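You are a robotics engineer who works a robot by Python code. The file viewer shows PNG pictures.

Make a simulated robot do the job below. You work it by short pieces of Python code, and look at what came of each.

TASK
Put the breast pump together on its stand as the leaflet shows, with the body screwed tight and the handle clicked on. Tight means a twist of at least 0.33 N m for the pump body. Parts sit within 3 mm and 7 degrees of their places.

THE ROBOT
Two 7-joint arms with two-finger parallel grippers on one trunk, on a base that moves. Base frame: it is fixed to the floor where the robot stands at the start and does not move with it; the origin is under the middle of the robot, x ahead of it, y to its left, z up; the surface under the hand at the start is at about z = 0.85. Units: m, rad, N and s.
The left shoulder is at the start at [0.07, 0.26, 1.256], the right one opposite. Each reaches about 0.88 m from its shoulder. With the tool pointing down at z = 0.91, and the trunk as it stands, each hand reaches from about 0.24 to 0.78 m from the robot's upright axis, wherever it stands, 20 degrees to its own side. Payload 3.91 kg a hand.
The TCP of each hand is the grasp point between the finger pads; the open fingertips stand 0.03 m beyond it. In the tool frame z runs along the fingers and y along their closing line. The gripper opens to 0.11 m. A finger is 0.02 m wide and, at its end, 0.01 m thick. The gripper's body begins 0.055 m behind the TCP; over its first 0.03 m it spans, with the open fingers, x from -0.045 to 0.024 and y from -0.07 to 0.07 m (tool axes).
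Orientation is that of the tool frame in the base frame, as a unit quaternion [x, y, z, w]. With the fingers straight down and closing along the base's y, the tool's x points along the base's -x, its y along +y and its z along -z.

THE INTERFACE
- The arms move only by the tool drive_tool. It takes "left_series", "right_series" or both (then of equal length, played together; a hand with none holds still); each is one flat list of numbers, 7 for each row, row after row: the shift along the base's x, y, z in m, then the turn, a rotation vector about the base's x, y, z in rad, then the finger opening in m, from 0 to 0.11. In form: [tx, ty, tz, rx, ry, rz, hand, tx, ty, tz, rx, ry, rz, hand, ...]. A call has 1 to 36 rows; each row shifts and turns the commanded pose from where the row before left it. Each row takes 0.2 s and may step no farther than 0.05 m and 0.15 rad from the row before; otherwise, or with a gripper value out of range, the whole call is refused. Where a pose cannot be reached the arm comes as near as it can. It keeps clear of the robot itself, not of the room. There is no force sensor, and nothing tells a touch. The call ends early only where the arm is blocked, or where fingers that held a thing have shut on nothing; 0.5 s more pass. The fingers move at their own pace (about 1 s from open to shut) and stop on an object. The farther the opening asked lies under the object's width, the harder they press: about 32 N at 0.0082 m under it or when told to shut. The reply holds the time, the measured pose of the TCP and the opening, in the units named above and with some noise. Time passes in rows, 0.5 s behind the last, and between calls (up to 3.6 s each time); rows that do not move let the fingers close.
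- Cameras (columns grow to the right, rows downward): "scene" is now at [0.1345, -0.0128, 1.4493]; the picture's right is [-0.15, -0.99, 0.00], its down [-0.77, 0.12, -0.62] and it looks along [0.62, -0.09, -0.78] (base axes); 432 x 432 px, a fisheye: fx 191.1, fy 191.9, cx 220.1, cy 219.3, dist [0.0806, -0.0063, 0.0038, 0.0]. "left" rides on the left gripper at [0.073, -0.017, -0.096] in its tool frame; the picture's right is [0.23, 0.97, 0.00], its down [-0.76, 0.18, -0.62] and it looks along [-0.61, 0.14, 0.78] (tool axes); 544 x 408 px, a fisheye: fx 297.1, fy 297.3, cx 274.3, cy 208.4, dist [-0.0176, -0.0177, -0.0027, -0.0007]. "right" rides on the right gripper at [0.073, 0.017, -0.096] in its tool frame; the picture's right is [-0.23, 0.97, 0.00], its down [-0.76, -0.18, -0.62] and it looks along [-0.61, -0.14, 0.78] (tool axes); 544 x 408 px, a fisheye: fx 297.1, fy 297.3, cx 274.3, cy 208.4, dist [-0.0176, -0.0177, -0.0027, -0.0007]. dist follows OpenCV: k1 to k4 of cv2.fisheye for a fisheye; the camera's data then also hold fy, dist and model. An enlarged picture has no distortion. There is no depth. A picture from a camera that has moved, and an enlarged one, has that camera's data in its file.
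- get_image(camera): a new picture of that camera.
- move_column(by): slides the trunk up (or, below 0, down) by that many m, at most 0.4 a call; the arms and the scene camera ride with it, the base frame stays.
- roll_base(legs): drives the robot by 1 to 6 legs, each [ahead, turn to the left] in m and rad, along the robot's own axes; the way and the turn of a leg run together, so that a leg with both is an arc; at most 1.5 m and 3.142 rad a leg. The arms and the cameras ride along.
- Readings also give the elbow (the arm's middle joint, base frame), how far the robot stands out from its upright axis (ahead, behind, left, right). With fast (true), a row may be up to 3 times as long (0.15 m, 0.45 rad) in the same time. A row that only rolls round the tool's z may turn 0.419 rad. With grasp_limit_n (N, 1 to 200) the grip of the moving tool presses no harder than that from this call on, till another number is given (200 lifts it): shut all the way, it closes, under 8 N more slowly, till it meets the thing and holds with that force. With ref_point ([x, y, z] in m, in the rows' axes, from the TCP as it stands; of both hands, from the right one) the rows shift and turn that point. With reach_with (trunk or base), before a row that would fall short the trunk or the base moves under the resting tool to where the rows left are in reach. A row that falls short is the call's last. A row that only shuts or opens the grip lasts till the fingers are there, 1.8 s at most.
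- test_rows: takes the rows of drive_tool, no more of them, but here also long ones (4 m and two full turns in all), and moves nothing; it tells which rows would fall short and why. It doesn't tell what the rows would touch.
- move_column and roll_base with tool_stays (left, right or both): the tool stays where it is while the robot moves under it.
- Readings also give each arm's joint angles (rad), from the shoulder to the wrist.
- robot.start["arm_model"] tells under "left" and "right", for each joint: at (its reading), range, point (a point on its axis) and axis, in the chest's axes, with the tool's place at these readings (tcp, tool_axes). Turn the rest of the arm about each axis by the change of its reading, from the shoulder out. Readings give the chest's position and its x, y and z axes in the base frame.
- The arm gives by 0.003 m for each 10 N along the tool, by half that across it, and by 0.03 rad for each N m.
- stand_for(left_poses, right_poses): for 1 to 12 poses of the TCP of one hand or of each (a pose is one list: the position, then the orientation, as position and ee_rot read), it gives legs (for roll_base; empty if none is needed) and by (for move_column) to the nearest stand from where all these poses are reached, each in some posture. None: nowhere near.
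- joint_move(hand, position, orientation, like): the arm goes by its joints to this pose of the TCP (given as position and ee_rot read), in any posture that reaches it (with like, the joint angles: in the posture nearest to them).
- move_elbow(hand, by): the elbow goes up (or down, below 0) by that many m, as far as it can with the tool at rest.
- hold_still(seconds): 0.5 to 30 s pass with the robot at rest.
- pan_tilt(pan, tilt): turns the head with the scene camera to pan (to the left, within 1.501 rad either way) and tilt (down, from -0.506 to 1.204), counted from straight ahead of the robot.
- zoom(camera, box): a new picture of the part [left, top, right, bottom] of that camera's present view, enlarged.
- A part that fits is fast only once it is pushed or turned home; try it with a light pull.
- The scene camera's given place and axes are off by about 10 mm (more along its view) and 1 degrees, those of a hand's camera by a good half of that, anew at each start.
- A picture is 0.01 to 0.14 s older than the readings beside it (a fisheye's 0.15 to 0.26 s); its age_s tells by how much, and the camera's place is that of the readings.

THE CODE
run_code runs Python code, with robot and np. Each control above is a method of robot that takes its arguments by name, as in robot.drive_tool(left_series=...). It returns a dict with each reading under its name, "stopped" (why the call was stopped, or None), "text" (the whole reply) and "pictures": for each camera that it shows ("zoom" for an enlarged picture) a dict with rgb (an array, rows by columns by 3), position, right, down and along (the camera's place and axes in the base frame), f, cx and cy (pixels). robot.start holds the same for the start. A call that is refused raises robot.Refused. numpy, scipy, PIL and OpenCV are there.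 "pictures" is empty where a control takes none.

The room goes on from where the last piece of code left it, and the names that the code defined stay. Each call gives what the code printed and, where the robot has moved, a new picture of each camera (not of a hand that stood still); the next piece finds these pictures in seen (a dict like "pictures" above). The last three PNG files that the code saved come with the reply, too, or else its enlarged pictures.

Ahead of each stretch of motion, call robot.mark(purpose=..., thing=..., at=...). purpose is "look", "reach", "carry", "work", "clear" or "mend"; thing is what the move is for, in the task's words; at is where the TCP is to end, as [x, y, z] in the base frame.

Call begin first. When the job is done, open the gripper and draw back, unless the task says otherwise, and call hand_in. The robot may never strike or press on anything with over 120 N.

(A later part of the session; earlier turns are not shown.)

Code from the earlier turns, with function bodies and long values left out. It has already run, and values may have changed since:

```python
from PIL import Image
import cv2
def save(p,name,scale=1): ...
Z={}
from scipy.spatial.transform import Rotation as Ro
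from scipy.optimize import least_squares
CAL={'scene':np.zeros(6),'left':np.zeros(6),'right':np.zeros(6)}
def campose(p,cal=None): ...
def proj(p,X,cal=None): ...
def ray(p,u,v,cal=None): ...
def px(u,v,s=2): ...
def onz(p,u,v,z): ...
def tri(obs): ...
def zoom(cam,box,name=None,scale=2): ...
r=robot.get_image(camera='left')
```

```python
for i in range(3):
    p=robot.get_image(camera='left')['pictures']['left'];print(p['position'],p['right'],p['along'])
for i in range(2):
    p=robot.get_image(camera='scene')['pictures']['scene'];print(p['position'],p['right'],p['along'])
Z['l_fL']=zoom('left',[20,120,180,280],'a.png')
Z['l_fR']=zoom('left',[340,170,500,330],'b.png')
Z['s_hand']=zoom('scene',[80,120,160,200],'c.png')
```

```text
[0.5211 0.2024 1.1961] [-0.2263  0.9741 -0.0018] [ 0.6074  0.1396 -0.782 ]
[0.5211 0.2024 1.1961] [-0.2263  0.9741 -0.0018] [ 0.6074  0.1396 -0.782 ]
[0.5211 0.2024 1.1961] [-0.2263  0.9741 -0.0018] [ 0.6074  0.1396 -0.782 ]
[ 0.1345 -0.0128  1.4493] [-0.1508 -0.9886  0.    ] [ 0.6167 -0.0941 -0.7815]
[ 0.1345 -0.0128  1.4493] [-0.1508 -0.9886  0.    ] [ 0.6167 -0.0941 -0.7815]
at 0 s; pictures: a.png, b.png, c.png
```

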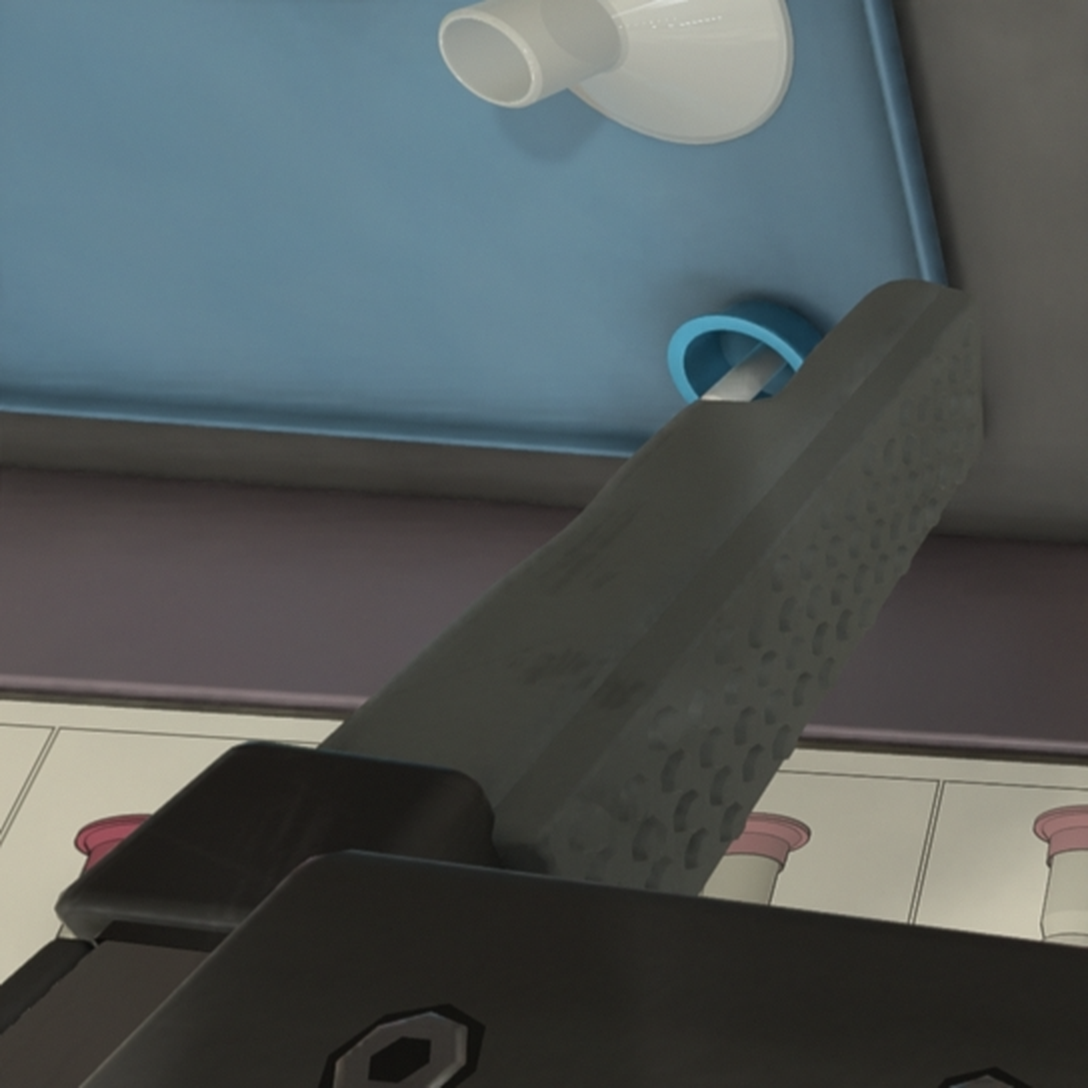

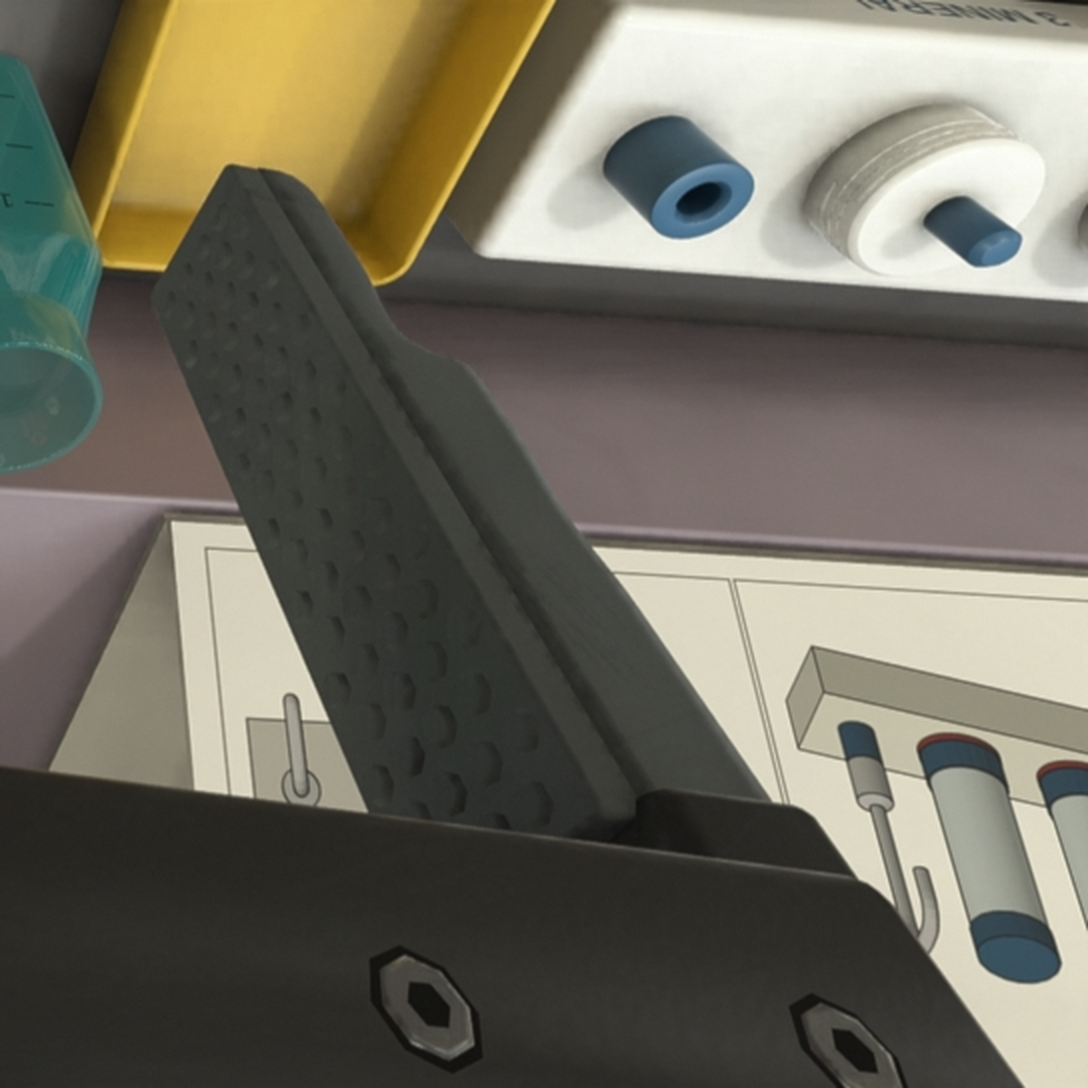

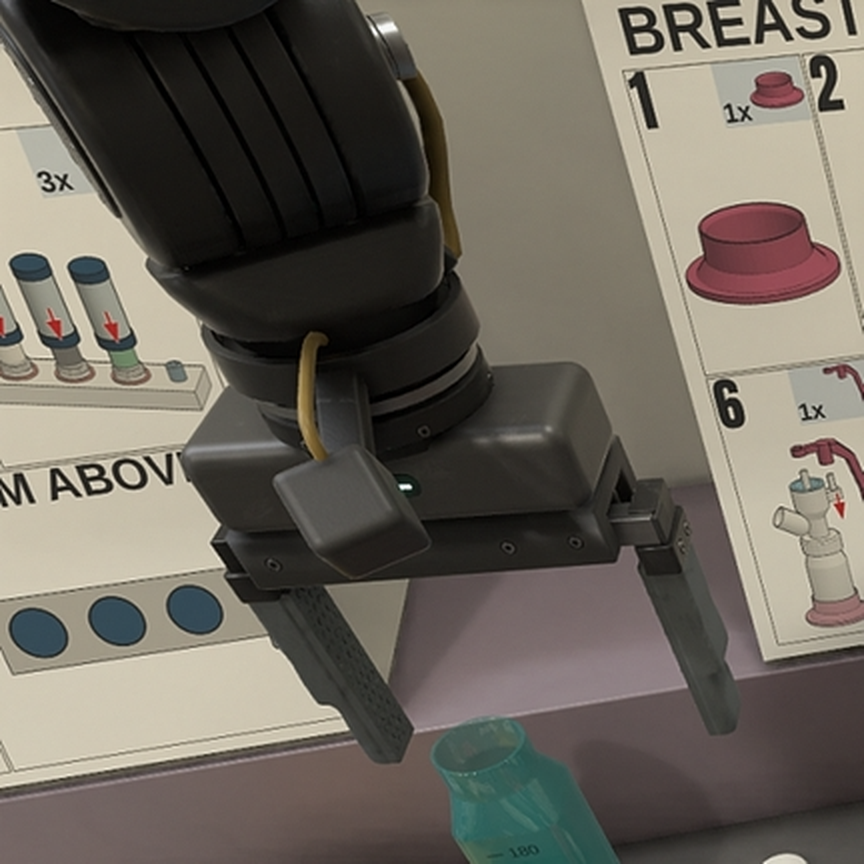

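```python
Z['r_fL']=zoom('right',[50,175,210,335],'a.png')
Z['r_fR']=zoom('right',[350,120,510,280],'b.png')
Z['s_handR']=zoom('scene',[245,110,325,190],'c.png')
S0=robot.start
def T(hand,s): return np.array(s[hand+'_position']),Ro.from_quat(s[hand+'_ee_rot']).as_matrix()
for h,ks in (('left',['l_fL','l_fR','s_hand']),('right',['r_fL','r_fR','s_handR'])):
    t,R=T(h,S0)
    P=np.array([[.01,-.055,.03],[-.01,-.055,.03],[.01,.055,.03],[-.01,.055,.03]])
    for k in ks: print(k,((proj(Z[k],t+P@R.T)+.5)*2).round().tolist())
    p=S0['pictures'][h]
    print(R.T@(p['position']-t),R.T@p['right'],R.T@p['down'],R.T@p['along'])
print(S0['left_ee_rot'],S0['left_position'])
```

```text
l_fL [[1011.0, 272.0], [1013.0, 422.0], [1899.0, 461.0], [1832.0, 582.0]]
l_fR [[-796.0, -83.0], [-794.0, 84.0], [195.0, 129.0], [121.0, 263.0]]
s_hand [[705.0, 743.0], [711.0, 709.0], [409.0, 772.0], [422.0, 737.0]]
[ 0.073  -0.0162 -0.0949] [0.2282 0.9736 0.0023] [-0.7599  0.1795 -0.6247] [-0.6087  0.1408  0.7808]
r_fL [[888.0, 104.0], [961.0, 238.0], [1877.0, -104.0], [1874.0, 62.0]]
r_fR [[-822.0, 451.0], [-748.0, 587.0], [178.0, 241.0], [175.0, 409.0]]
s_handR [[426.0, 699.0], [405.0, 666.0], [134.0, 727.0], [119.0, 693.0]]
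[ 0.0731  0.0165 -0.0944] [-0.2269  0.9739  0.0006] [-0.7617 -0.1771 -0.6233] [-0.6069 -0.1418  0.7819]
[0.001, 1.0, 0.0, -0.001] [0.5939, 0.2185, 1.1011]
at 0 s; pictures: a.png, b.png, c.png
```

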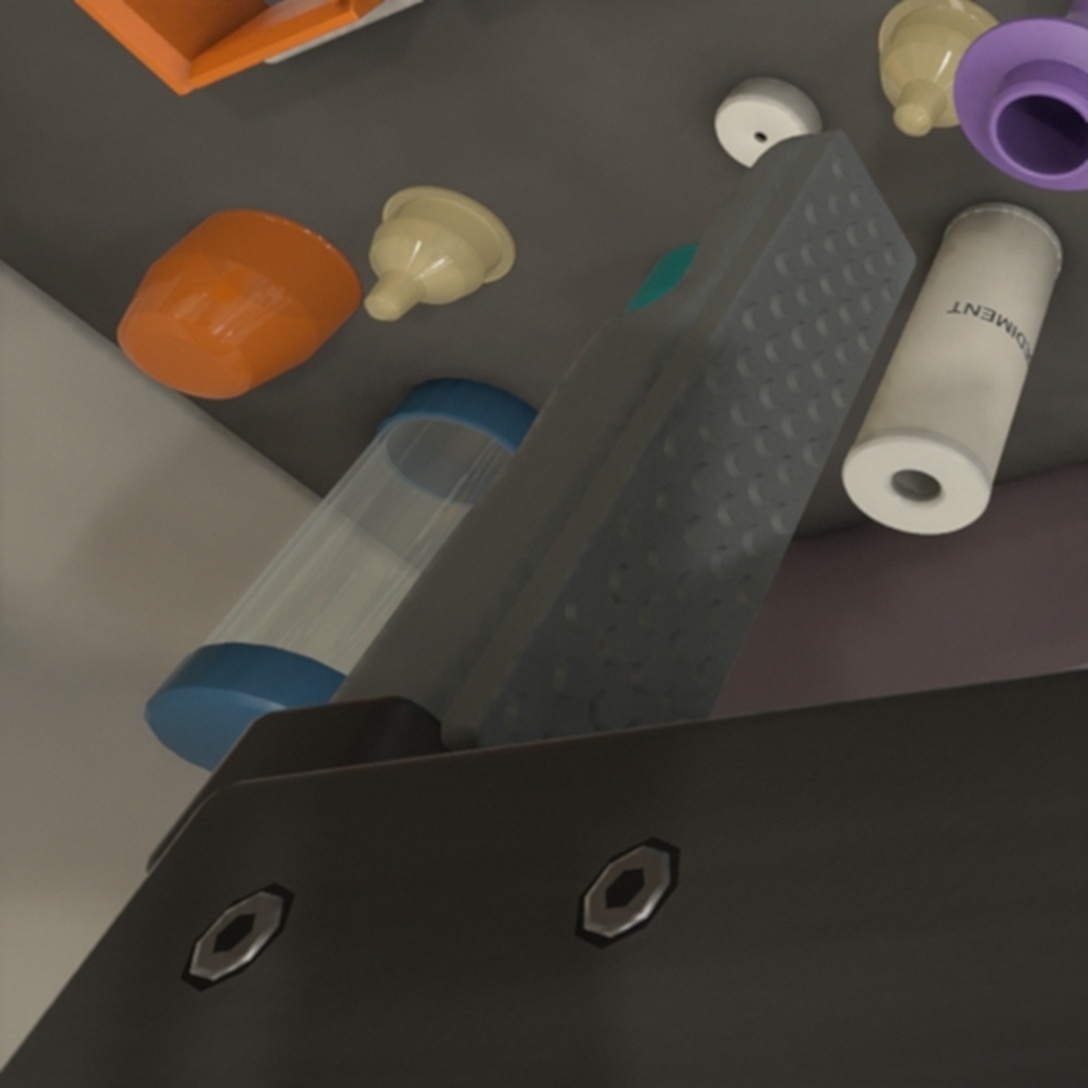

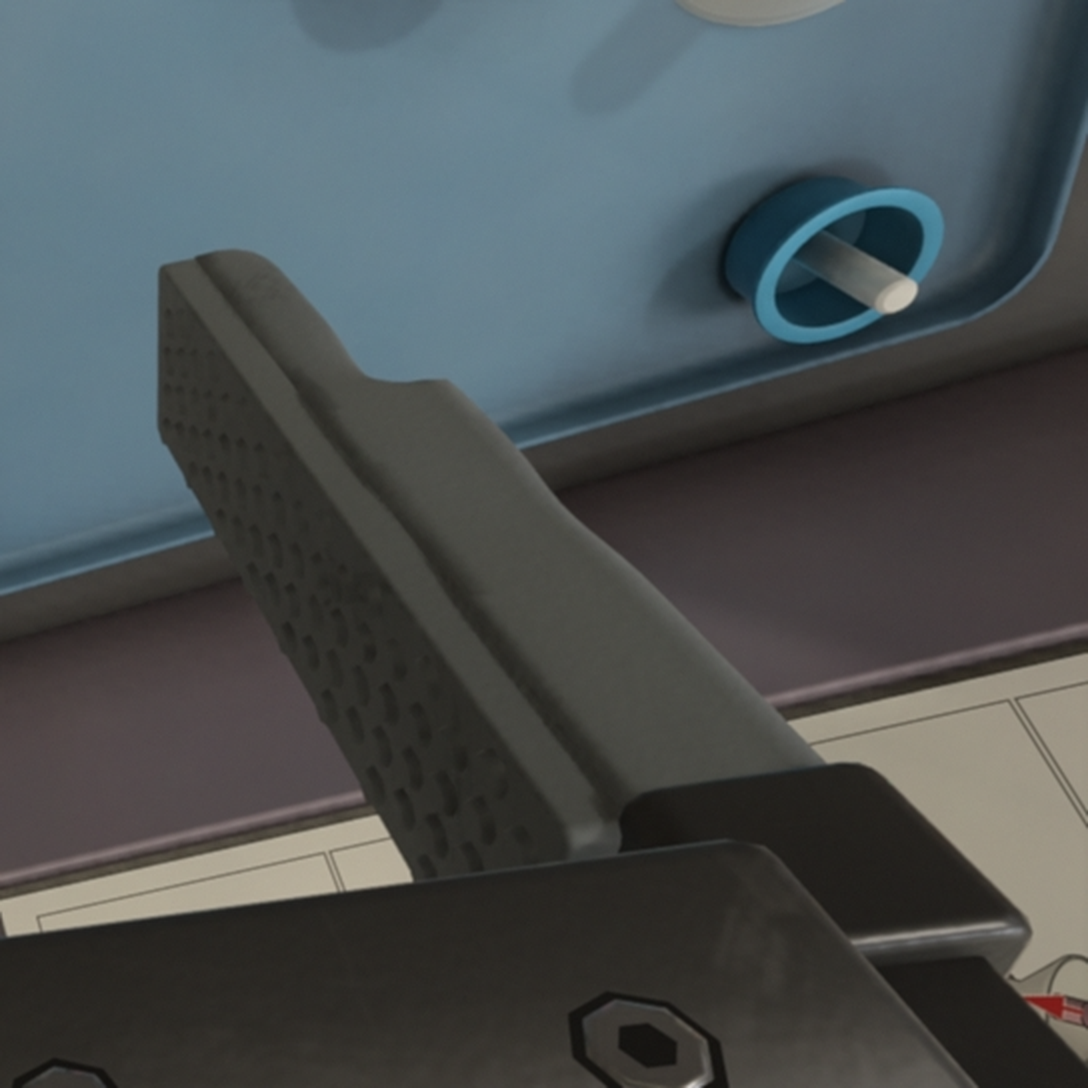

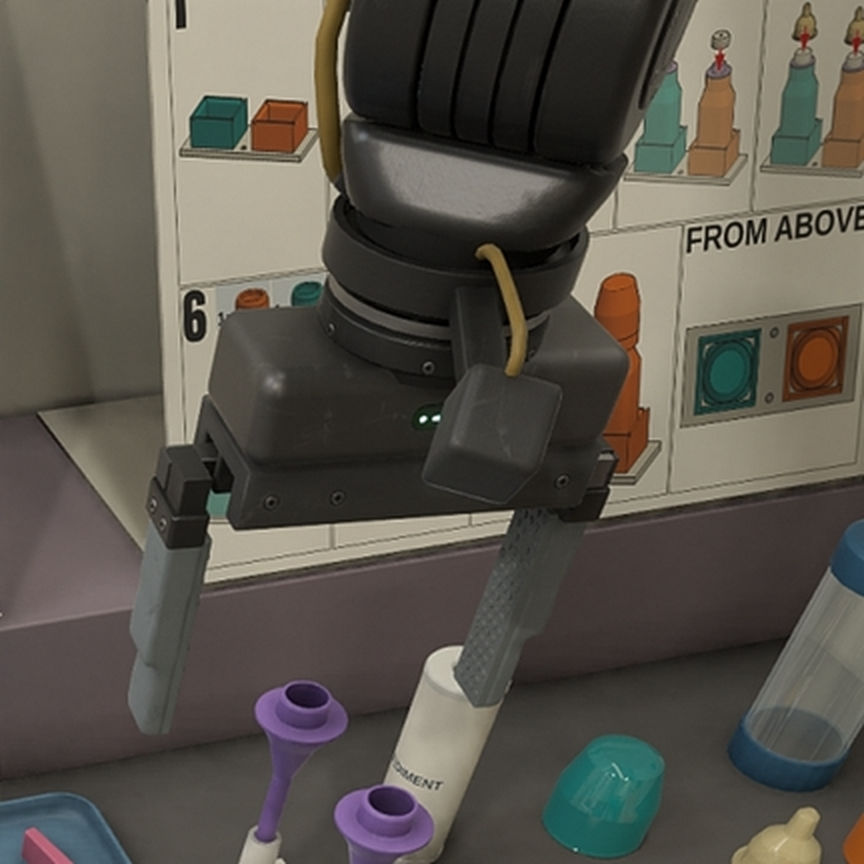

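```python
Z['l_sc']=zoom('left',[110,240,240,370],'a.png')
Z['r_sc']=zoom('right',[310,240,440,370],'b.png')
Z['l_cap']=zoom('left',[215,130,375,270],'c.png')
```

```text
at 0 s; pictures: a.png, b.png, c.png
```

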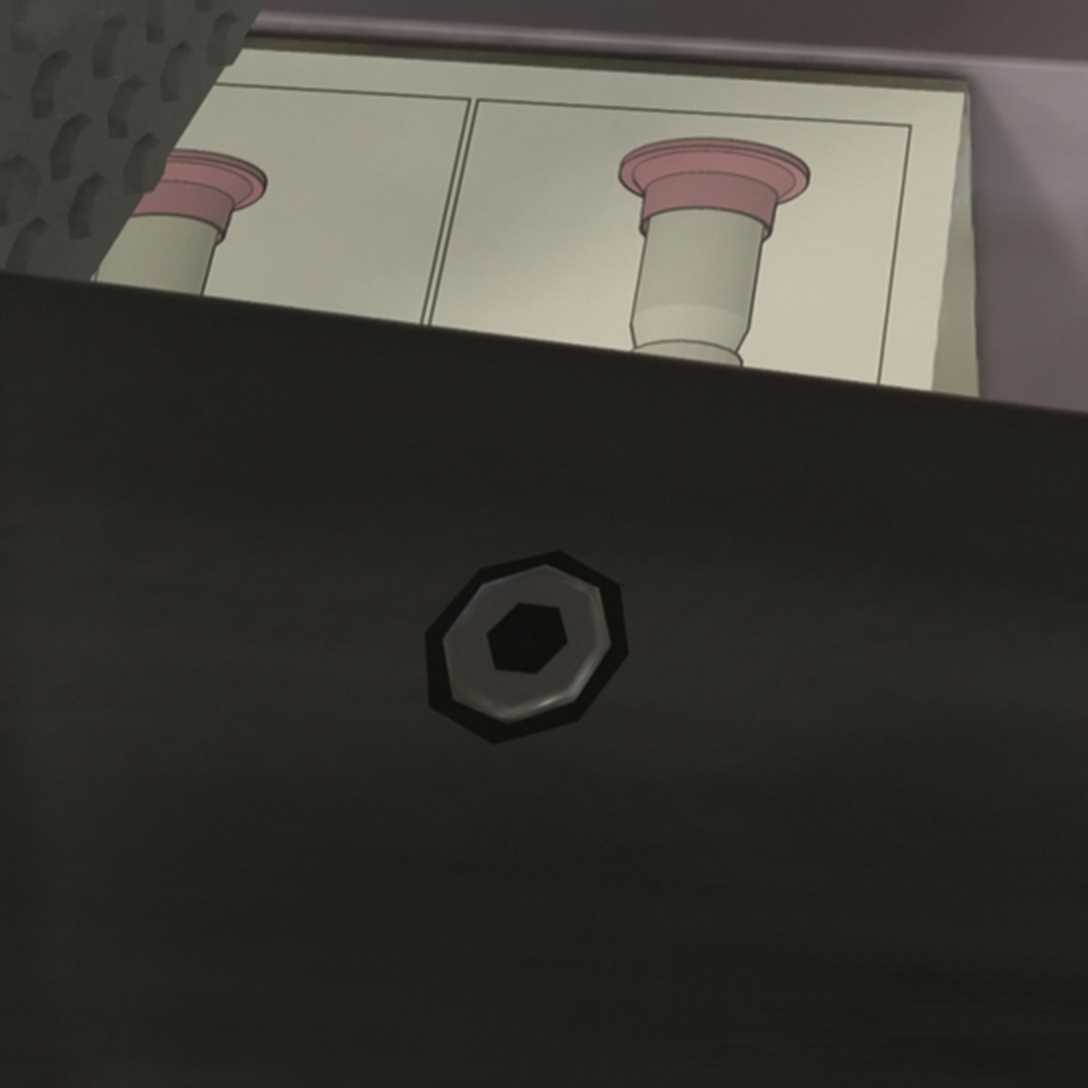

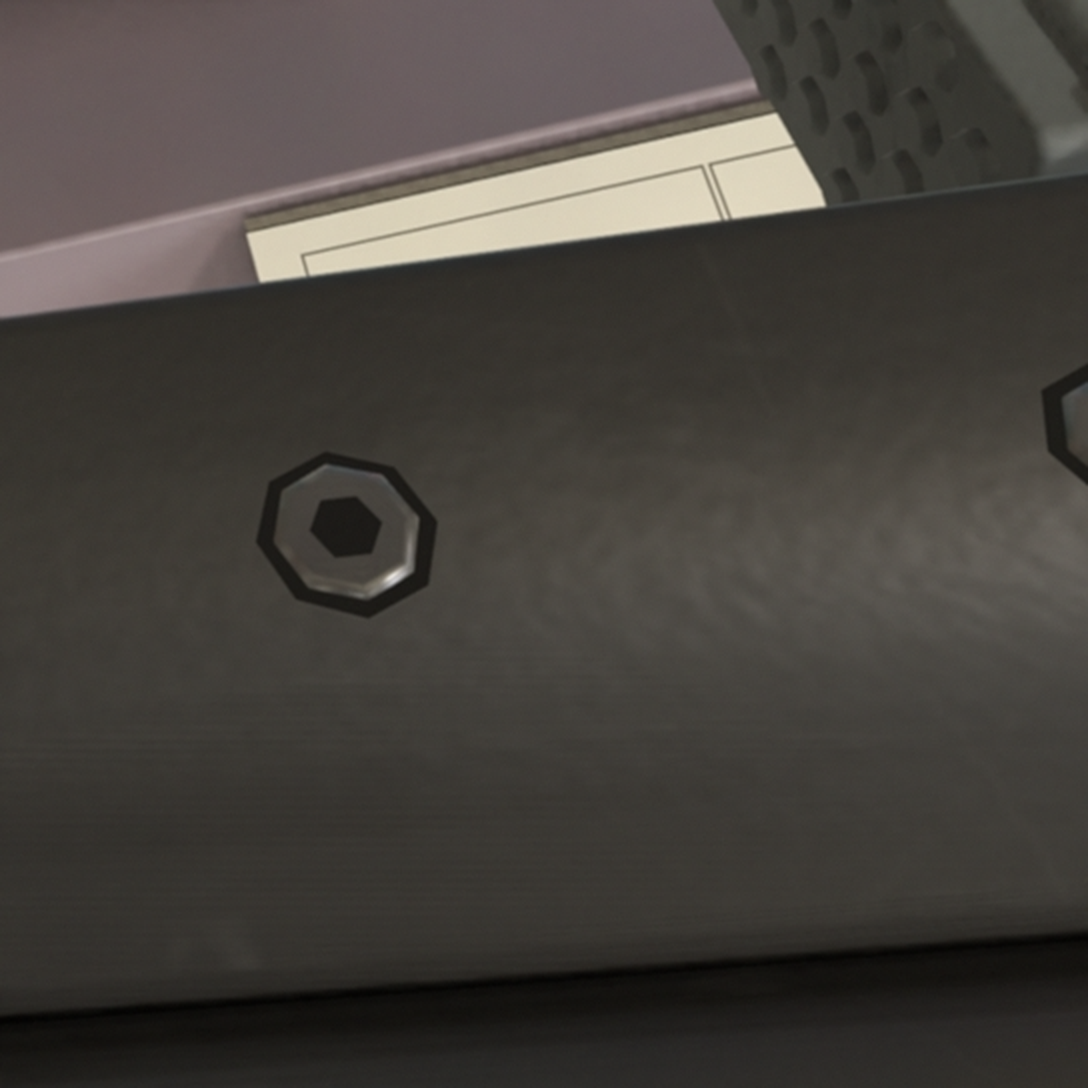

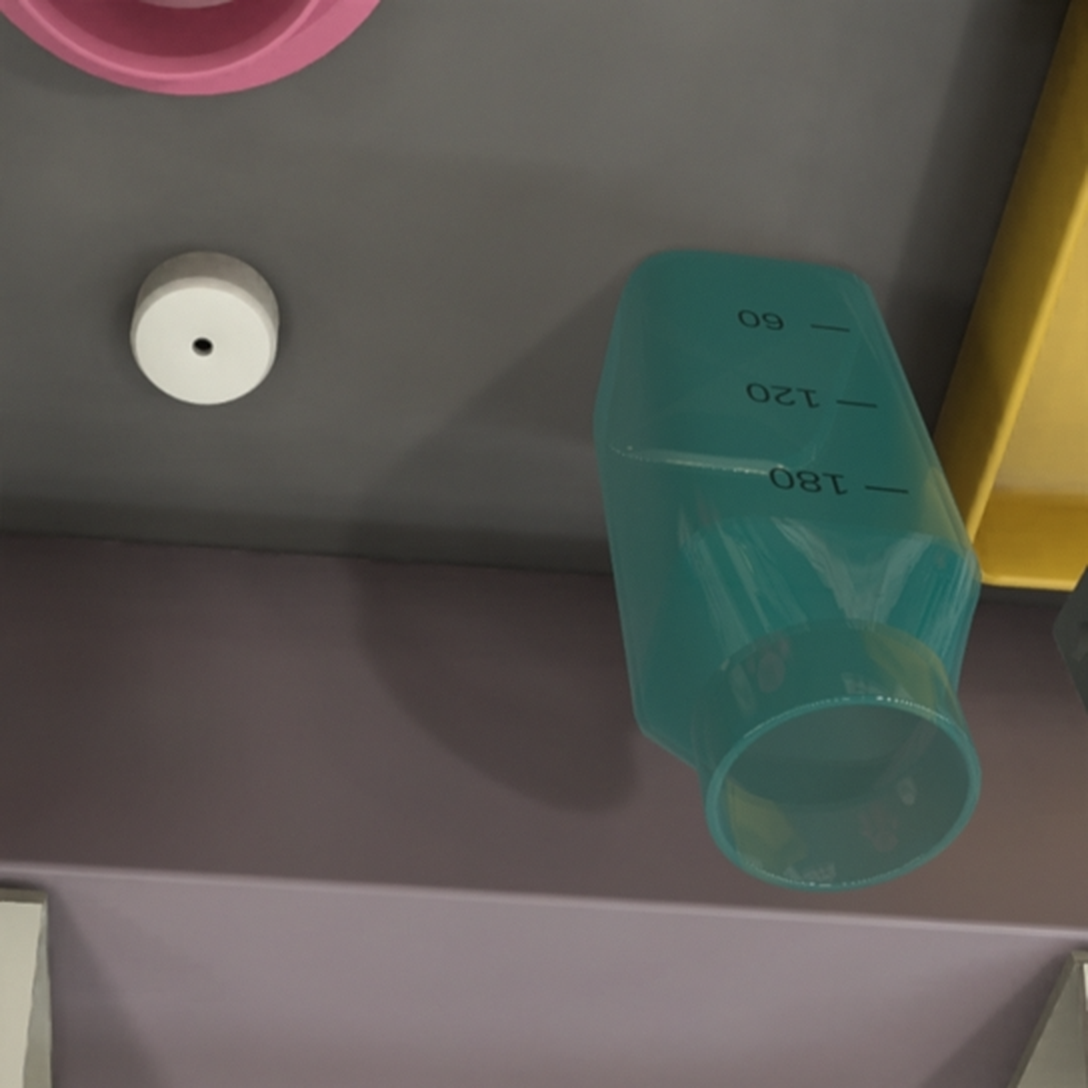

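```python
def mount(h):
    s=1 if h=='left' else -1
    al=np.array([-0.6078,0.1413*s,0.7814]);al/=np.linalg.norm(al)
    ri=np.array([al[1],-al[0],0]);ri/=np.linalg.norm(ri)
    return np.array([0.073,-0.0168*s,-0.0955]),np.array([ri,np.cross(al,ri),al]).T
def toolpose(p):
    m,M=mount(p['cam']);R=np.array([p['right'],p['down'],p['along']],float).T
    U,_,Vt=np.linalg.svd(R);R=U@Vt@M.T
    return p['position']-R@m,R
TL0=toolpose(Z['l_fL']);TR0=toolpose(Z['r_fL']);print(TL0,TR0)
PTS={ # name: [(pic,u,v,sigma in px of the 2x picture)]
'valve':[('s_dia',668,497,2),('r_valve',223,686,2),('l_valve',440,604,2)],
'shield':[('s_dia',283,401,2),('r_valve',665,691,2),('l_valve',740,773,2)],
'dia':[('s_dia',184,180,2),('r_valve',537,1018,2),('r_fR',898,296,2)],
'body':[('s_body',502,467,3),('r_body',479,591,8)],
'pin':[('s_body',657,499,2),('r_body',184,459,2)],
'port':[('s_body',277,477,2),('r_body',815,732,3)],
'stand':[('s_stand',420,384,4),('l_stand',575,674,8)],
'cap':[('s_stand',389,152,1.5),('l_cap',202,346,1.5)],
'teal':[('s_hand',481,745,3),('l_cap',843,793,4)],
'leafL':[('s_hand',762,660,2),('l_sc',964,92,2)],
'purple':[('s_handR',393,802,2),('r_fL',1052,132,6)],
'plate':[('s_body',418,165,3),('r_handle',225,788,3)],
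}
# tool-fixed marks: (pic,toolpose,kind,sx,sy,u,v,sigma)
TM=[('l_fL',TL0,'s2',0,-1,400,1058,2),('l_sc',TL0,'s1',0,-1,527,638,2),('l_fR',TL0,'s1',0,1,428,1005,2),('l_fR',TL0,'s2',0,1,853,1048,2),
('r_fL',TR0,'s2',0,-1,234,934,2),('r_fL',TR0,'s1',0,-1,626,890,2),('r_sc',TR0,'s1',0,1,346,526,2),('r_fR',TR0,'s2',0,1,648,1046,2),
('s_hand',TL0,'s2',0,1,273,565,3),('s_hand',TL0,'s1',0,-1,508,547,3),('s_hand',TL0,'s2',0,-1,576,542,3),
('s_handR',TR0,'s2',0,1,271,502,3),('s_handR',TR0,'s1',0,1,337,497,3),('s_handR',TR0,'s2',0,-1,563,481,3),
('l_fL',TL0,'f',1,-1,976,294,4),('l_fL',TL0,'f',-1,-1,984,440,6),('l_fR',TL0,'f',1,1,229,163,3),('l_fR',TL0,'f',-1,1,150,294,4),
('r_fL',TR0,'f',1,-1,841,129,3),('r_fL',TR0,'f',-1,-1,917,260,4),('r_fR',TR0,'f',1,1,160,265,3),('r_fR',TR0,'f',-1,1,157,432,6)]
def tm(g,k,sx,sy):
    if k=='f': return np.array([g[4]*sx,g[5]*sy,g[6]])
    return np.array([g[0],sy*(g[1] if k=='s1' else g[2]),g[3]])
G0=np.array([.024,.035,.06,-.065,.01,.055,.03]);GS=np.array([.01,.02,.02,.01,.001,.0007,.001])
def ba():
    names=list(PTS)
    x0=np.r_[CAL['scene'],CAL['left'],CAL['right'],G0,np.concatenate([tri([(Z[k],px(u,v)) for k,u,v,s in PTS[n]])[0] for n in names])]
    def f(x,show=False):
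        cal={'scene':x[:6],'left':x[6:12],'right':x[12:18]};g=x[18:25]
        r=[x[:6]/np.array([.007,.007,.012,.012,.012,.012]),x[6:12]/np.array([.004,.004,.006,.007,.007,.007]),x[12:18]/np.array([.004,.004,.006,.007,.007,.007]),(g-G0)/GS]
        for i,n in enumerate(names):
            for k,u,v,s in PTS[n]:
                e=(proj(Z[k],x[25+3*i:28+3*i],cal)[0]-px(u,v))*2;r.append(e/s)
                if show: print(n,k,e.round(1),x[25+3*i:28+3*i])
        for k,(t,R),kind,sx,sy,u,v,s in TM:
            e=(proj(Z[k],t+R@tm(g,kind,sx,sy),cal)[0]-px(u,v))*2;r.append(e/s)
            if show: print(kind,k,e.round(1))
        return np.concatenate(r)
    s=least_squares(f,x0,loss='soft_l1',x_scale=.001);f(s.x,True)
    sd=np.sqrt(np.diag(np.linalg.inv(s.jac.T@s.jac)))
    print(s.x[:18].reshape(3,6),s.x[18:25]);print(sd[:18].reshape(3,6),sd[25:31]);return s.x
x=ba();CAL={'scene':x[:6],'left':x[6:12],'right':x[12:18]}
```

```text
(array([0.594 , 0.219 , 1.1005]), array([[-1.    ,  0.0002, -0.0006],
       [ 0.0002,  1.    , -0.002 ],
       [ 0.0006, -0.002 , -1.    ]])) (array([ 0.5977, -0.2639,  1.1043]), array([[-1.    ,  0.0005, -0.001 ],
       [ 0.0005,  1.    , -0.0003],
       [ 0.001 , -0.0003, -1.    ]]))
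valve s_dia [1.  0.4] [ 0.6187 -0.0767  0.8878]
valve r_valve [1. 1.] [ 0.6187 -0.0767  0.8878]
valve l_valve [ 0.3 -0.4] [ 0.6187 -0.0767  0.8878]
shield s_dia [ 0.1 -1. ] [0.6337 0.0065 0.9159]
shield r_valve [-0.2 -0.4] [0.6337 0.0065 0.9159]
shield l_valve [ 0.5 -0.5] [0.6337 0.0065 0.9159]
dia s_dia [-0.1 -0.3] [0.7321 0.0266 0.8931]
dia r_valve [-0.3  0.3] [0.7321 0.0266 0.8931]
dia r_fR [ 0.1 -0.6] [0.7321 0.0266 0.8931]
body s_body [-0.5 -0.2] [ 0.5668 -0.2455  0.9369]
body r_body [-1.9 -0.6] [ 0.5668 -0.2455  0.9369]
pin s_body [0.1 0. ] [ 0.5482 -0.271   0.9436]
pin r_body [0.1 0. ] [ 0.5482 -0.271   0.9436]
port s_body [0.4 0.2] [ 0.5952 -0.2095  0.908 ]
port r_body [0.5 0.3] [ 0.5952 -0.2095  0.908 ]
stand s_stand [-0.3  0.3] [0.629  0.1885 0.8794]
stand l_stand [-1.   0.5] [0.629  0.1885 0.8794]
cap s_stand [ 0.2 -0.3] [0.7204 0.2092 0.8617]
cap l_cap [ 0.2 -0.2] [0.7204 0.2092 0.8617]
teal s_hand [-2.8  1. ] [0.7056 0.3151 0.9782]
teal l_cap [-1.5  0.2] [0.7056 0.3151 0.9782]
leafL s_hand [-0.1  0.5] [0.7808 0.1985 0.9576]
leafL l_sc [-0.1  0.2] [0.7808 0.1985 0.9576]
purple s_handR [-1.5 -0.2] [ 0.6449 -0.3391  0.9832]
purple r_fL [-10.9  -0.6] [ 0.6449 -0.3391  0.9832]
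plate s_body [0.7 0.5] [ 0.7408 -0.2937  0.858 ]
plate r_handle [0.6 0.4] [ 0.7408 -0.2937  0.858 ]
s2 l_fL [-0.1  1.8]
s1 l_sc [ 0.1 -0.7]
s1 l_fR [-0.3 -2. ]
s2 l_fR [0.6 0.9]
s2 r_fL [0.5 0.4]
s1 r_fL [-0.3 -0.7]
s1 r_sc [0.3 1. ]
s2 r_fR [-0.2 -0.9]
s2 s_hand [-0.7  0.1]
s1 s_hand [0.  0.3]
s2 s_hand [-0.5  0.2]
s2 s_handR [-0.1  0.4]
s1 s_handR [0.4 0.5]
s2 s_handR [-1.3  0.2]
f l_fL [0.6 0.7]
f l_fL [-2.1  5.5]
f l_fR [-1.8 -0.5]
f l_fR [0.1 2.2]
f r_fL [-0.7 -0.3]
f r_fL [-1.4 -1.4]
f r_fR [-1.1 -0.3]
f r_fR [ 0.8 -3.2]
[[-0.0045  0.0049  0.0183  0.0157 -0.0051 -0.0123]
 [ 0.0001 -0.0039  0.0069  0.0015  0.0007  0.0005]
 [ 0.0038 -0.0026  0.0024  0.0051 -0.0026 -0.0032]] [ 0.0236  0.0253  0.0461 -0.065   0.0097  0.0561  0.0295]
[[0.0019 0.0032 0.0018 0.0054 0.0028 0.0015]
 [0.0003 0.001  0.0019 0.0051 0.0019 0.0014]
 [0.0003 0.001  0.0019 0.0052 0.0022 0.0014]] [0.0015 0.0004 0.0023 0.0015 0.0004 0.0022]
at 0 s; pictures: none, as the robot has not moved
```

```python
from scipy.ndimage import map_coordinates,gaussian_filter
def unit(v): v=np.array(v,float); return v/np.linalg.norm(v)
def basis(n):
    n=unit(n);a=np.array([1.,0,0]) if abs(n[2])>.95 else unit(np.cross([0,0,1],n));a=unit(a-n*(a@n));return a,np.cross(n,a)
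def circ(c,r,n=(0,0,1),N=72,th=None):
    a,b=basis(n);th=np.linspace(0,2*np.pi,N,endpoint=False) if th is None else th
    return np.array(c)+r*(np.outer(np.cos(th),a)+np.outer(np.sin(th),b))
def overlay(p,curves,name,scale=2,pts=None,crop=None,gain=1):
    im=cv2.resize(np.clip(p['rgb']*float(gain),0,255).astype(np.uint8),None,fx=scale,fy=scale,interpolation=cv2.INTER_CUBIC)
    cols=[(255,0,0),(0,255,0),(255,255,0),(0,255,255),(255,0,255),(255,128,0),(0,0,255)]
    for i,C in enumerate(curves):
        for u,v in (proj(p,C)+.5)*scale-.5:
            if abs(u)<5000 and abs(v)<5000: cv2.circle(im,(int(round(u*16)),int(round(v*16))),18,cols[i%7],-1,cv2.LINE_AA,4)
    if pts is not None:
        for u,v in (np.array(pts)+.5)*scale-.5: cv2.circle(im,(int(round(u)),int(round(v))),1,(255,255,255),-1)
    if crop: im=im[crop[1]:crop[3],crop[0]:crop[2]]
    if name: Image.fromarray(im).save(name)
    return im
def look(cam,X,size,name=None,scale=2):
    """enlarged picture centred on point X, size m wide"""
    p=robot.get_image(camera=cam)['pictures'][cam];p['cam']=cam
    if 'model' not in p: p.update(model='fisheye',fy=191.9,dist=[0.0806,-0.0063,0.0038,0])
    u,v=proj(p,np.array(X,float))[0];h=max(size/2/np.linalg.norm(np.array(X)-p['position'])*p['f'],10)
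    H,W=p['rgb'].shape[:2]
    b=[max(0,u-h),max(0,v-h),min(W,u+h),min(H,v+h)]
    return zoom(cam,np.round(b),name,scale)
def snap(p,c,r,n=(0,0,1),w=5,N=90,sign=0,thr=2.0,mask=None):
    if 'sm' not in p: p['sm']=gaussian_filter(p['rgb'].astype(float),(0.8,0.8,0))
    P=circ(c,r,n,N);U=proj(p,P);t=np.roll(U,-1,0)-np.roll(U,1,0);nn=np.c_[t[:,1],-t[:,0]];nn/=np.linalg.norm(nn,axis=1)[:,None]
    nn*=np.sign(((U-U.mean(0))*nn).sum(1))[:,None]
    s=np.arange(-w,w+.01,.25);out=[];H,W=p['rgb'].shape[:2]
    for X,u,d in zip(P,U,nn):
        if mask is not None and not mask(X,(u+.5)*2): continue
        q=u+s[:,None]*d
        if q.min()<1 or q[:,0].max()>W-2 or q[:,1].max()>H-2: continue
        v=np.stack([map_coordinates(p['sm'][...,k],[q[:,1],q[:,0]],order=1) for k in range(3)],1)
        g=gaussian_filter(np.gradient(v,.25,axis=0),(2,0));m=np.linalg.norm(g,axis=1)
        if sign: m=m*(np.sign(g.sum(1))==sign)
        i=m.argmax()
        if 0<i<len(s)-1 and m[i]>thr:
            den=m[i-1]-2*m[i]+m[i+1];off=.5*(m[i-1]-m[i+1])/den if den<0 else 0
            out.append(u+(s[i]+.25*off)*d)
    return np.array(out).reshape(-1,2)
def cres(p,E,c,r,n=(0,0,1),cal=None):
    """pixel (Sampson) distance of edge points to the projected circle (pinhole pictures)"""
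    o,R=campose(p,cal);a,b=basis(n);K=np.array([[p['f'],0,p['cx']],[0,p['f'],p['cy']],[0,0,1]])
    Hi=np.linalg.inv(K@R.T@np.c_[a*r,b*r,np.array(c)-o]);C=Hi.T@np.diag([1,1,-1.])@Hi
    Eh=np.c_[E,np.ones(len(E))];g=Eh@C
    return (g*Eh).sum(1)/(2*np.hypot(g[:,0],g[:,1]))
def fitc(pics,c,r,n=(0,0,1),ws=(8,4,2),fix=(),sign=0,mask=None,freen=False,verbose=True):
    a,b=basis(n);n0=unit(n);x=np.r_[c,r,0,0].astype(float);free=[i for i in range(6 if freen else 4) if i not in fix]
    nf=lambda x:unit(n0+a*x[4]+b*x[5])
    for w in ws:
        Es=[snap(p,x[:3],x[3],nf(x),w,sign=sign,mask=mask) for p in pics]
        def f(y):
            z=x.copy();z[free]=y;return np.concatenate([cres(p,E,z[:3],z[3],nf(z)) for p,E in zip(pics,Es)])
        s=least_squares(f,x[free],loss='cauchy',f_scale=max(.4,w/6),x_scale=.001);x[free]=s.x
    if verbose: print('c',x[:3],'r %.4f'%x[3],nf(x) if freen else '','n',[len(E) for E in Es],'med %.2f'%np.median(abs(s.fun)))
    return dict(c=x[:3].copy(),r=x[3],n=nf(x),obs=list(zip(pics,Es)))
Z['s_cush']=look('scene',[.5,-.125,.87],.14)
Z['r_cush']=look('right',[.52,-.125,.87],.14)
Z['l_bot']=look('left',[.53,.01,.91],.16)
save(Z['s_cush'],'a.png',2);save(Z['r_cush'],'b.png',2);save(Z['l_bot'],'c.png',2)
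C={}
C['valve_disc']=fitc([Z['s_dia'],Z['r_valve'],Z['l_valve']],[.6187,-.0767,.878],.0205)
C['valve_hole']=fitc([Z['s_dia'],Z['r_valve'],Z['l_valve']],[.6187,-.0767,.8878],.0055,ws=(3,2))
C['shield_top']=fitc([Z['s_dia'],Z['r_valve'],Z['l_valve']],[.6337,.0065,.9159],.0105,ws=(3,2),sign=-1)
C['shield_rim']=fitc([Z['s_dia'],Z['r_valve'],Z['l_valve']],[.6337,.0065,.855],.038,sign=-1)
C['dia_rim']=fitc([Z['s_dia'],Z['r_valve'],Z['r_fR'],Z['l_fL']],[.7321,.0266,.875],.021,sign=-1)
C['stand_top']=fitc([Z['s_stand'],Z['l_stand']],[.629,.1885,.8794],.03,sign=-1)
C['stand_foot']=fitc([Z['s_stand'],Z['l_stand']],[.629,.1885,.853],.044)
C['body_top']=fitc([Z['s_body'],Z['r_body']],[.5668,-.2455,.9369],.0215,sign=-1)
C['body_in']=fitc([Z['s_body'],Z['r_body']],[.5668,-.2455,.9369],.0195,sign=1,ws=(4,3,2))
```

```text
c [ 0.619  -0.0769  0.8776] r 0.0206  n [89, 90, 90] med 0.23
c [ 0.6191 -0.0769  0.8877] r 0.0054  n [90, 90, 90] med 0.18
c [0.6341 0.0064 0.9156] r 0.0103  n [78, 70, 88] med 0.34
c [0.6341 0.0065 0.8562] r 0.0363  n [74, 77, 61] med 0.35
c [0.7326 0.0266 0.8754] r 0.0215  n [87, 85, 85, 47] med 0.23
c [0.6311 0.1891 0.8783] r 0.0294  n [89, 90] med 0.22
c [0.6312 0.189  0.8533] r 0.0429  n [73, 90] med 0.19
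c [ 0.5678 -0.2456  0.9366] r 0.0215  n [88, 86] med 0.17
c [ 0.5672 -0.2452  0.9363] r 0.0193  n [83, 66] med 0.69
at 0 s; pictures: a.png, b.png, c.png
```

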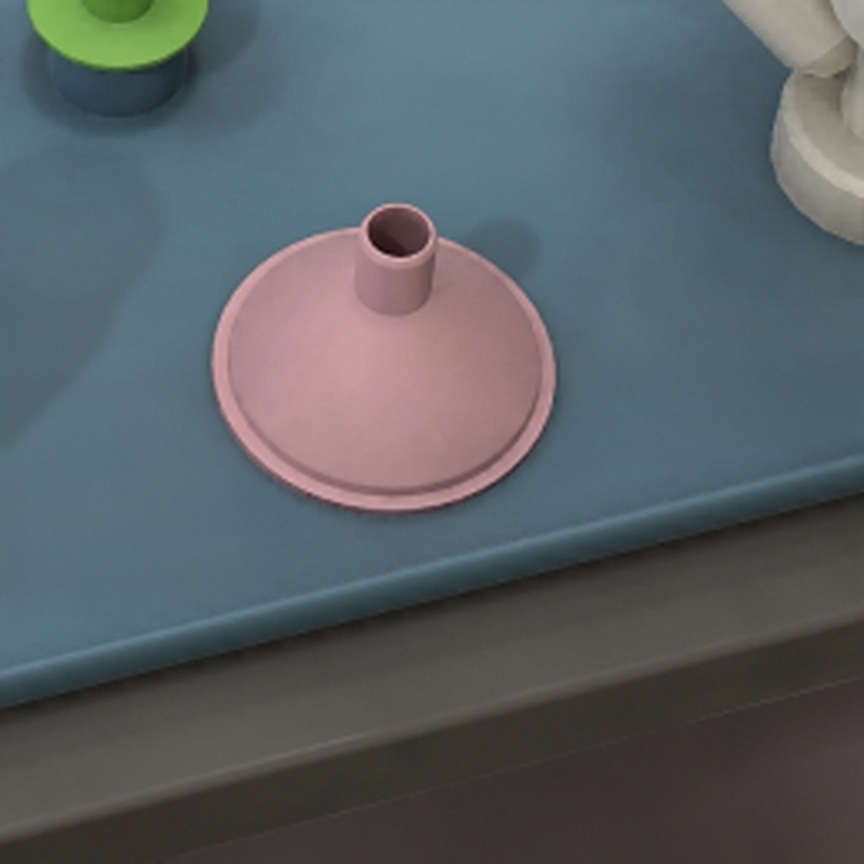

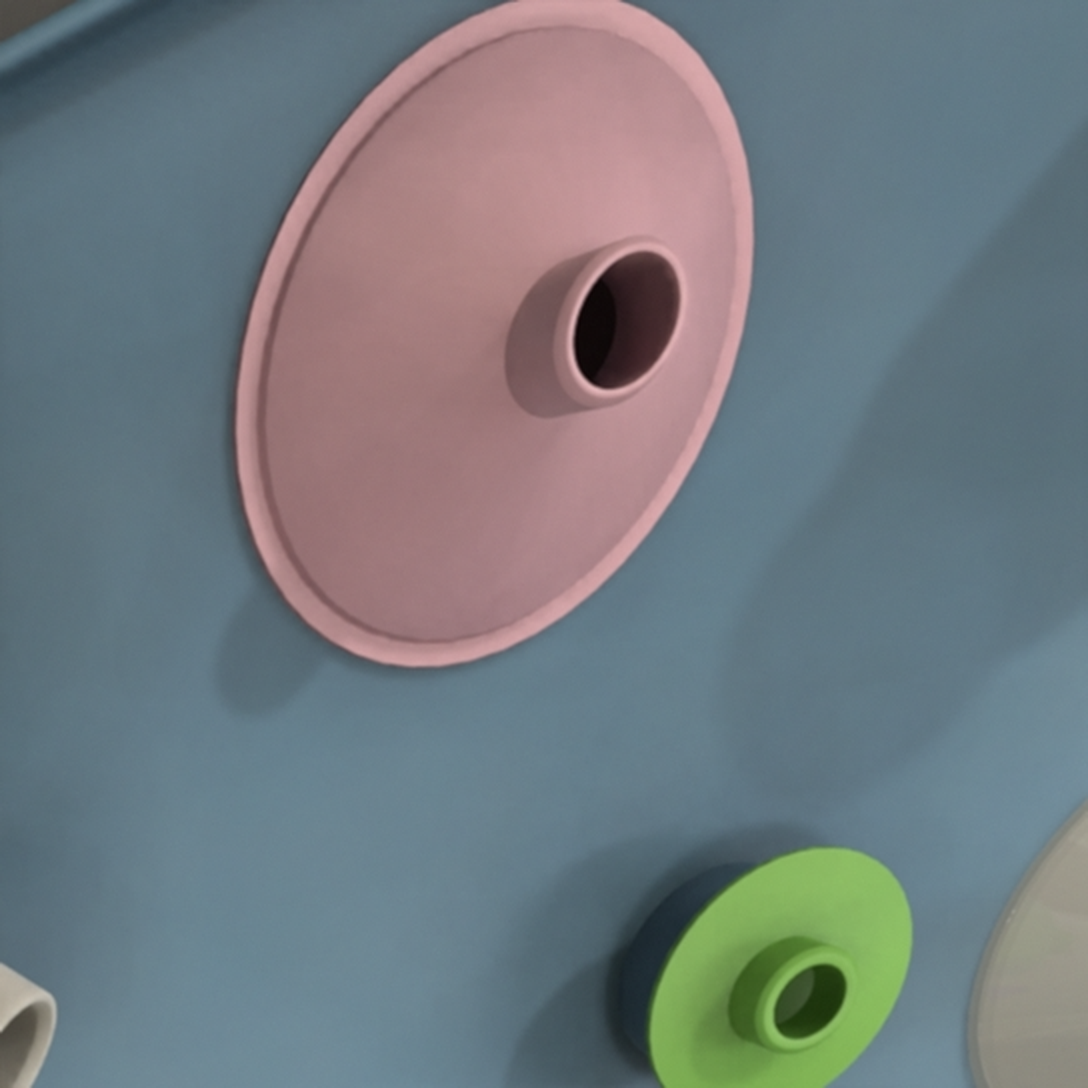

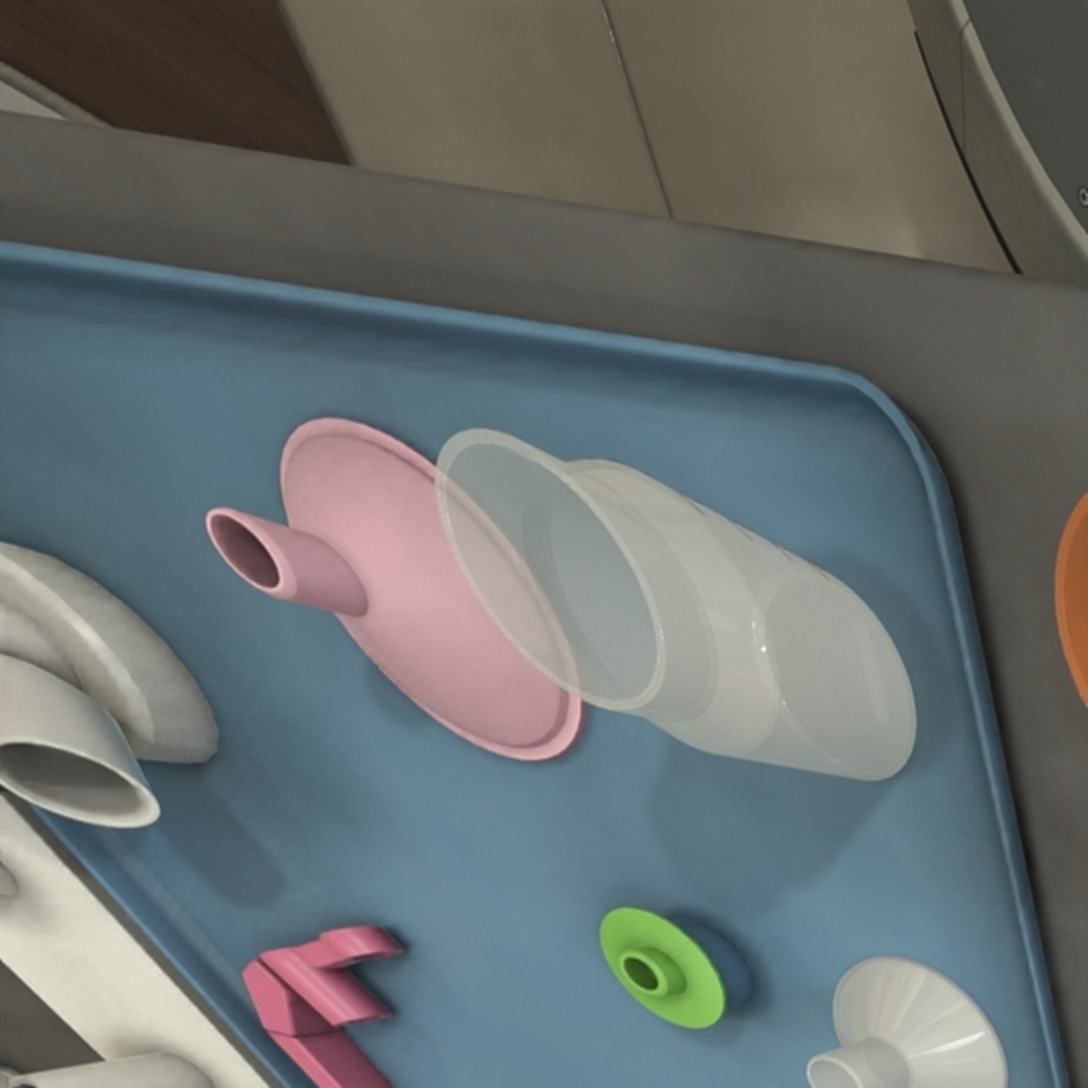

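```python
X,e=tri([(Z['s_cush'],px(398,231)),(Z['r_cush'],px(627,320)),(Z['l_bot'],px(245,551))]);print(X,e)
ps=[Z['s_cush'],Z['r_cush'],Z['l_bot']]
C['cush_hole']=fitc(ps,X,.0065,ws=(4,2),sign=1)
C['cush_rim']=fitc(ps,[X[0],X[1],.855],.0365,sign=-1)
X,e=tri([(Z['s_bottle'],px(432,384)),(Z['l_bot'],px(551,570))]);print(X,e)
ps=[Z['s_bottle'],Z['l_bot']]
C['bot_top']=fitc(ps,X,.021,ws=(4,2),sign=-1)
C['bot_in']=fitc(ps,X,.0192,ws=(3,2),sign=1)
b=C['bot_top']['c']
C['bot_foot']=fitc(ps+[Z['r_valve']],[b[0],b[1],.854],.025,ws=(5,3,2),sign=-1)
cs=[circ([b[0],b[1],z],r) for z,r in ((b[2],.021),(b[2]-.016,.021),(b[2]-.03,.025),(.854,.025))]
overlay(Z['s_bottle'],cs,'a.png')
c=C['cush_rim']['c']
overlay(Z['l_bot'],cs+[circ([c[0],c[1],z],r) for z,r in ((c[2],C['cush_rim']['r']),(.859,.033),(.883,.008),(.899,.008))],'b.png')
Z['s_or']=zoom('scene',[125,205,185,265],'c.png')
for n,a,b_ in [('tipA',(155,59),(538,896)),('tipB',(138,70),(560,884)),('kneeO',(267,166),(424,753)),('kneeI',(244,175),(457,736)),('elbO',(364,293),(327,561)),('elbI',(328,294),(375,554)),('bar1',(213,430),(541,317)),('bar2',(226,449),(524,288)),('bar3',(268,404),(468,371))]:
    print(n,tri([(Z['s_body'],px(*a)),(Z['r_handle'],px(*b_))]))
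```

```text
[ 0.5261 -0.1218  0.9037] [0.0003 0.0003 0.0003]
c [ 0.5264 -0.1216  0.9029] r 0.0064  n [90, 90, 54] med 0.22
c [ 0.5264 -0.1217  0.8555] r 0.0369  n [83, 82, 76] med 0.28
[0.5127 0.0021 0.9543] [0. 0.]
c [0.5142 0.0021 0.9538] r 0.0209  n [79, 81] med 0.29
c [0.5141 0.0021 0.9537] r 0.0192  n [90, 71] med 0.25
c [0.5143 0.0018 0.8555] r 0.0254  n [62, 65, 32] med 0.31
tipA (array([ 0.7757, -0.2296,  0.8719]), array([0., 0.]))
tipB (array([ 0.7741, -0.2245,  0.8705]), array([0.0004, 0.0004]))
kneeO (array([ 0.7334, -0.2489,  0.8703]), array([0.0003, 0.0003]))
kneeI (array([ 0.7298, -0.2415,  0.8715]), array([0.0005, 0.0005]))
elbO (array([ 0.6848, -0.2606,  0.8706]), array([0.0004, 0.0004]))
elbI (array([ 0.6848, -0.2512,  0.8716]), array([0.0005, 0.0005]))
bar1 (array([ 0.6474, -0.2134,  0.8675]), array([0.0003, 0.0003]))
bar2 (array([ 0.6421, -0.2156,  0.8661]), array([0.0002, 0.0002]))
bar3 (array([ 0.6539, -0.2282,  0.8681]), array([0.0008, 0.0008]))
at 0 s; pictures: a.png, b.png, c.png
```

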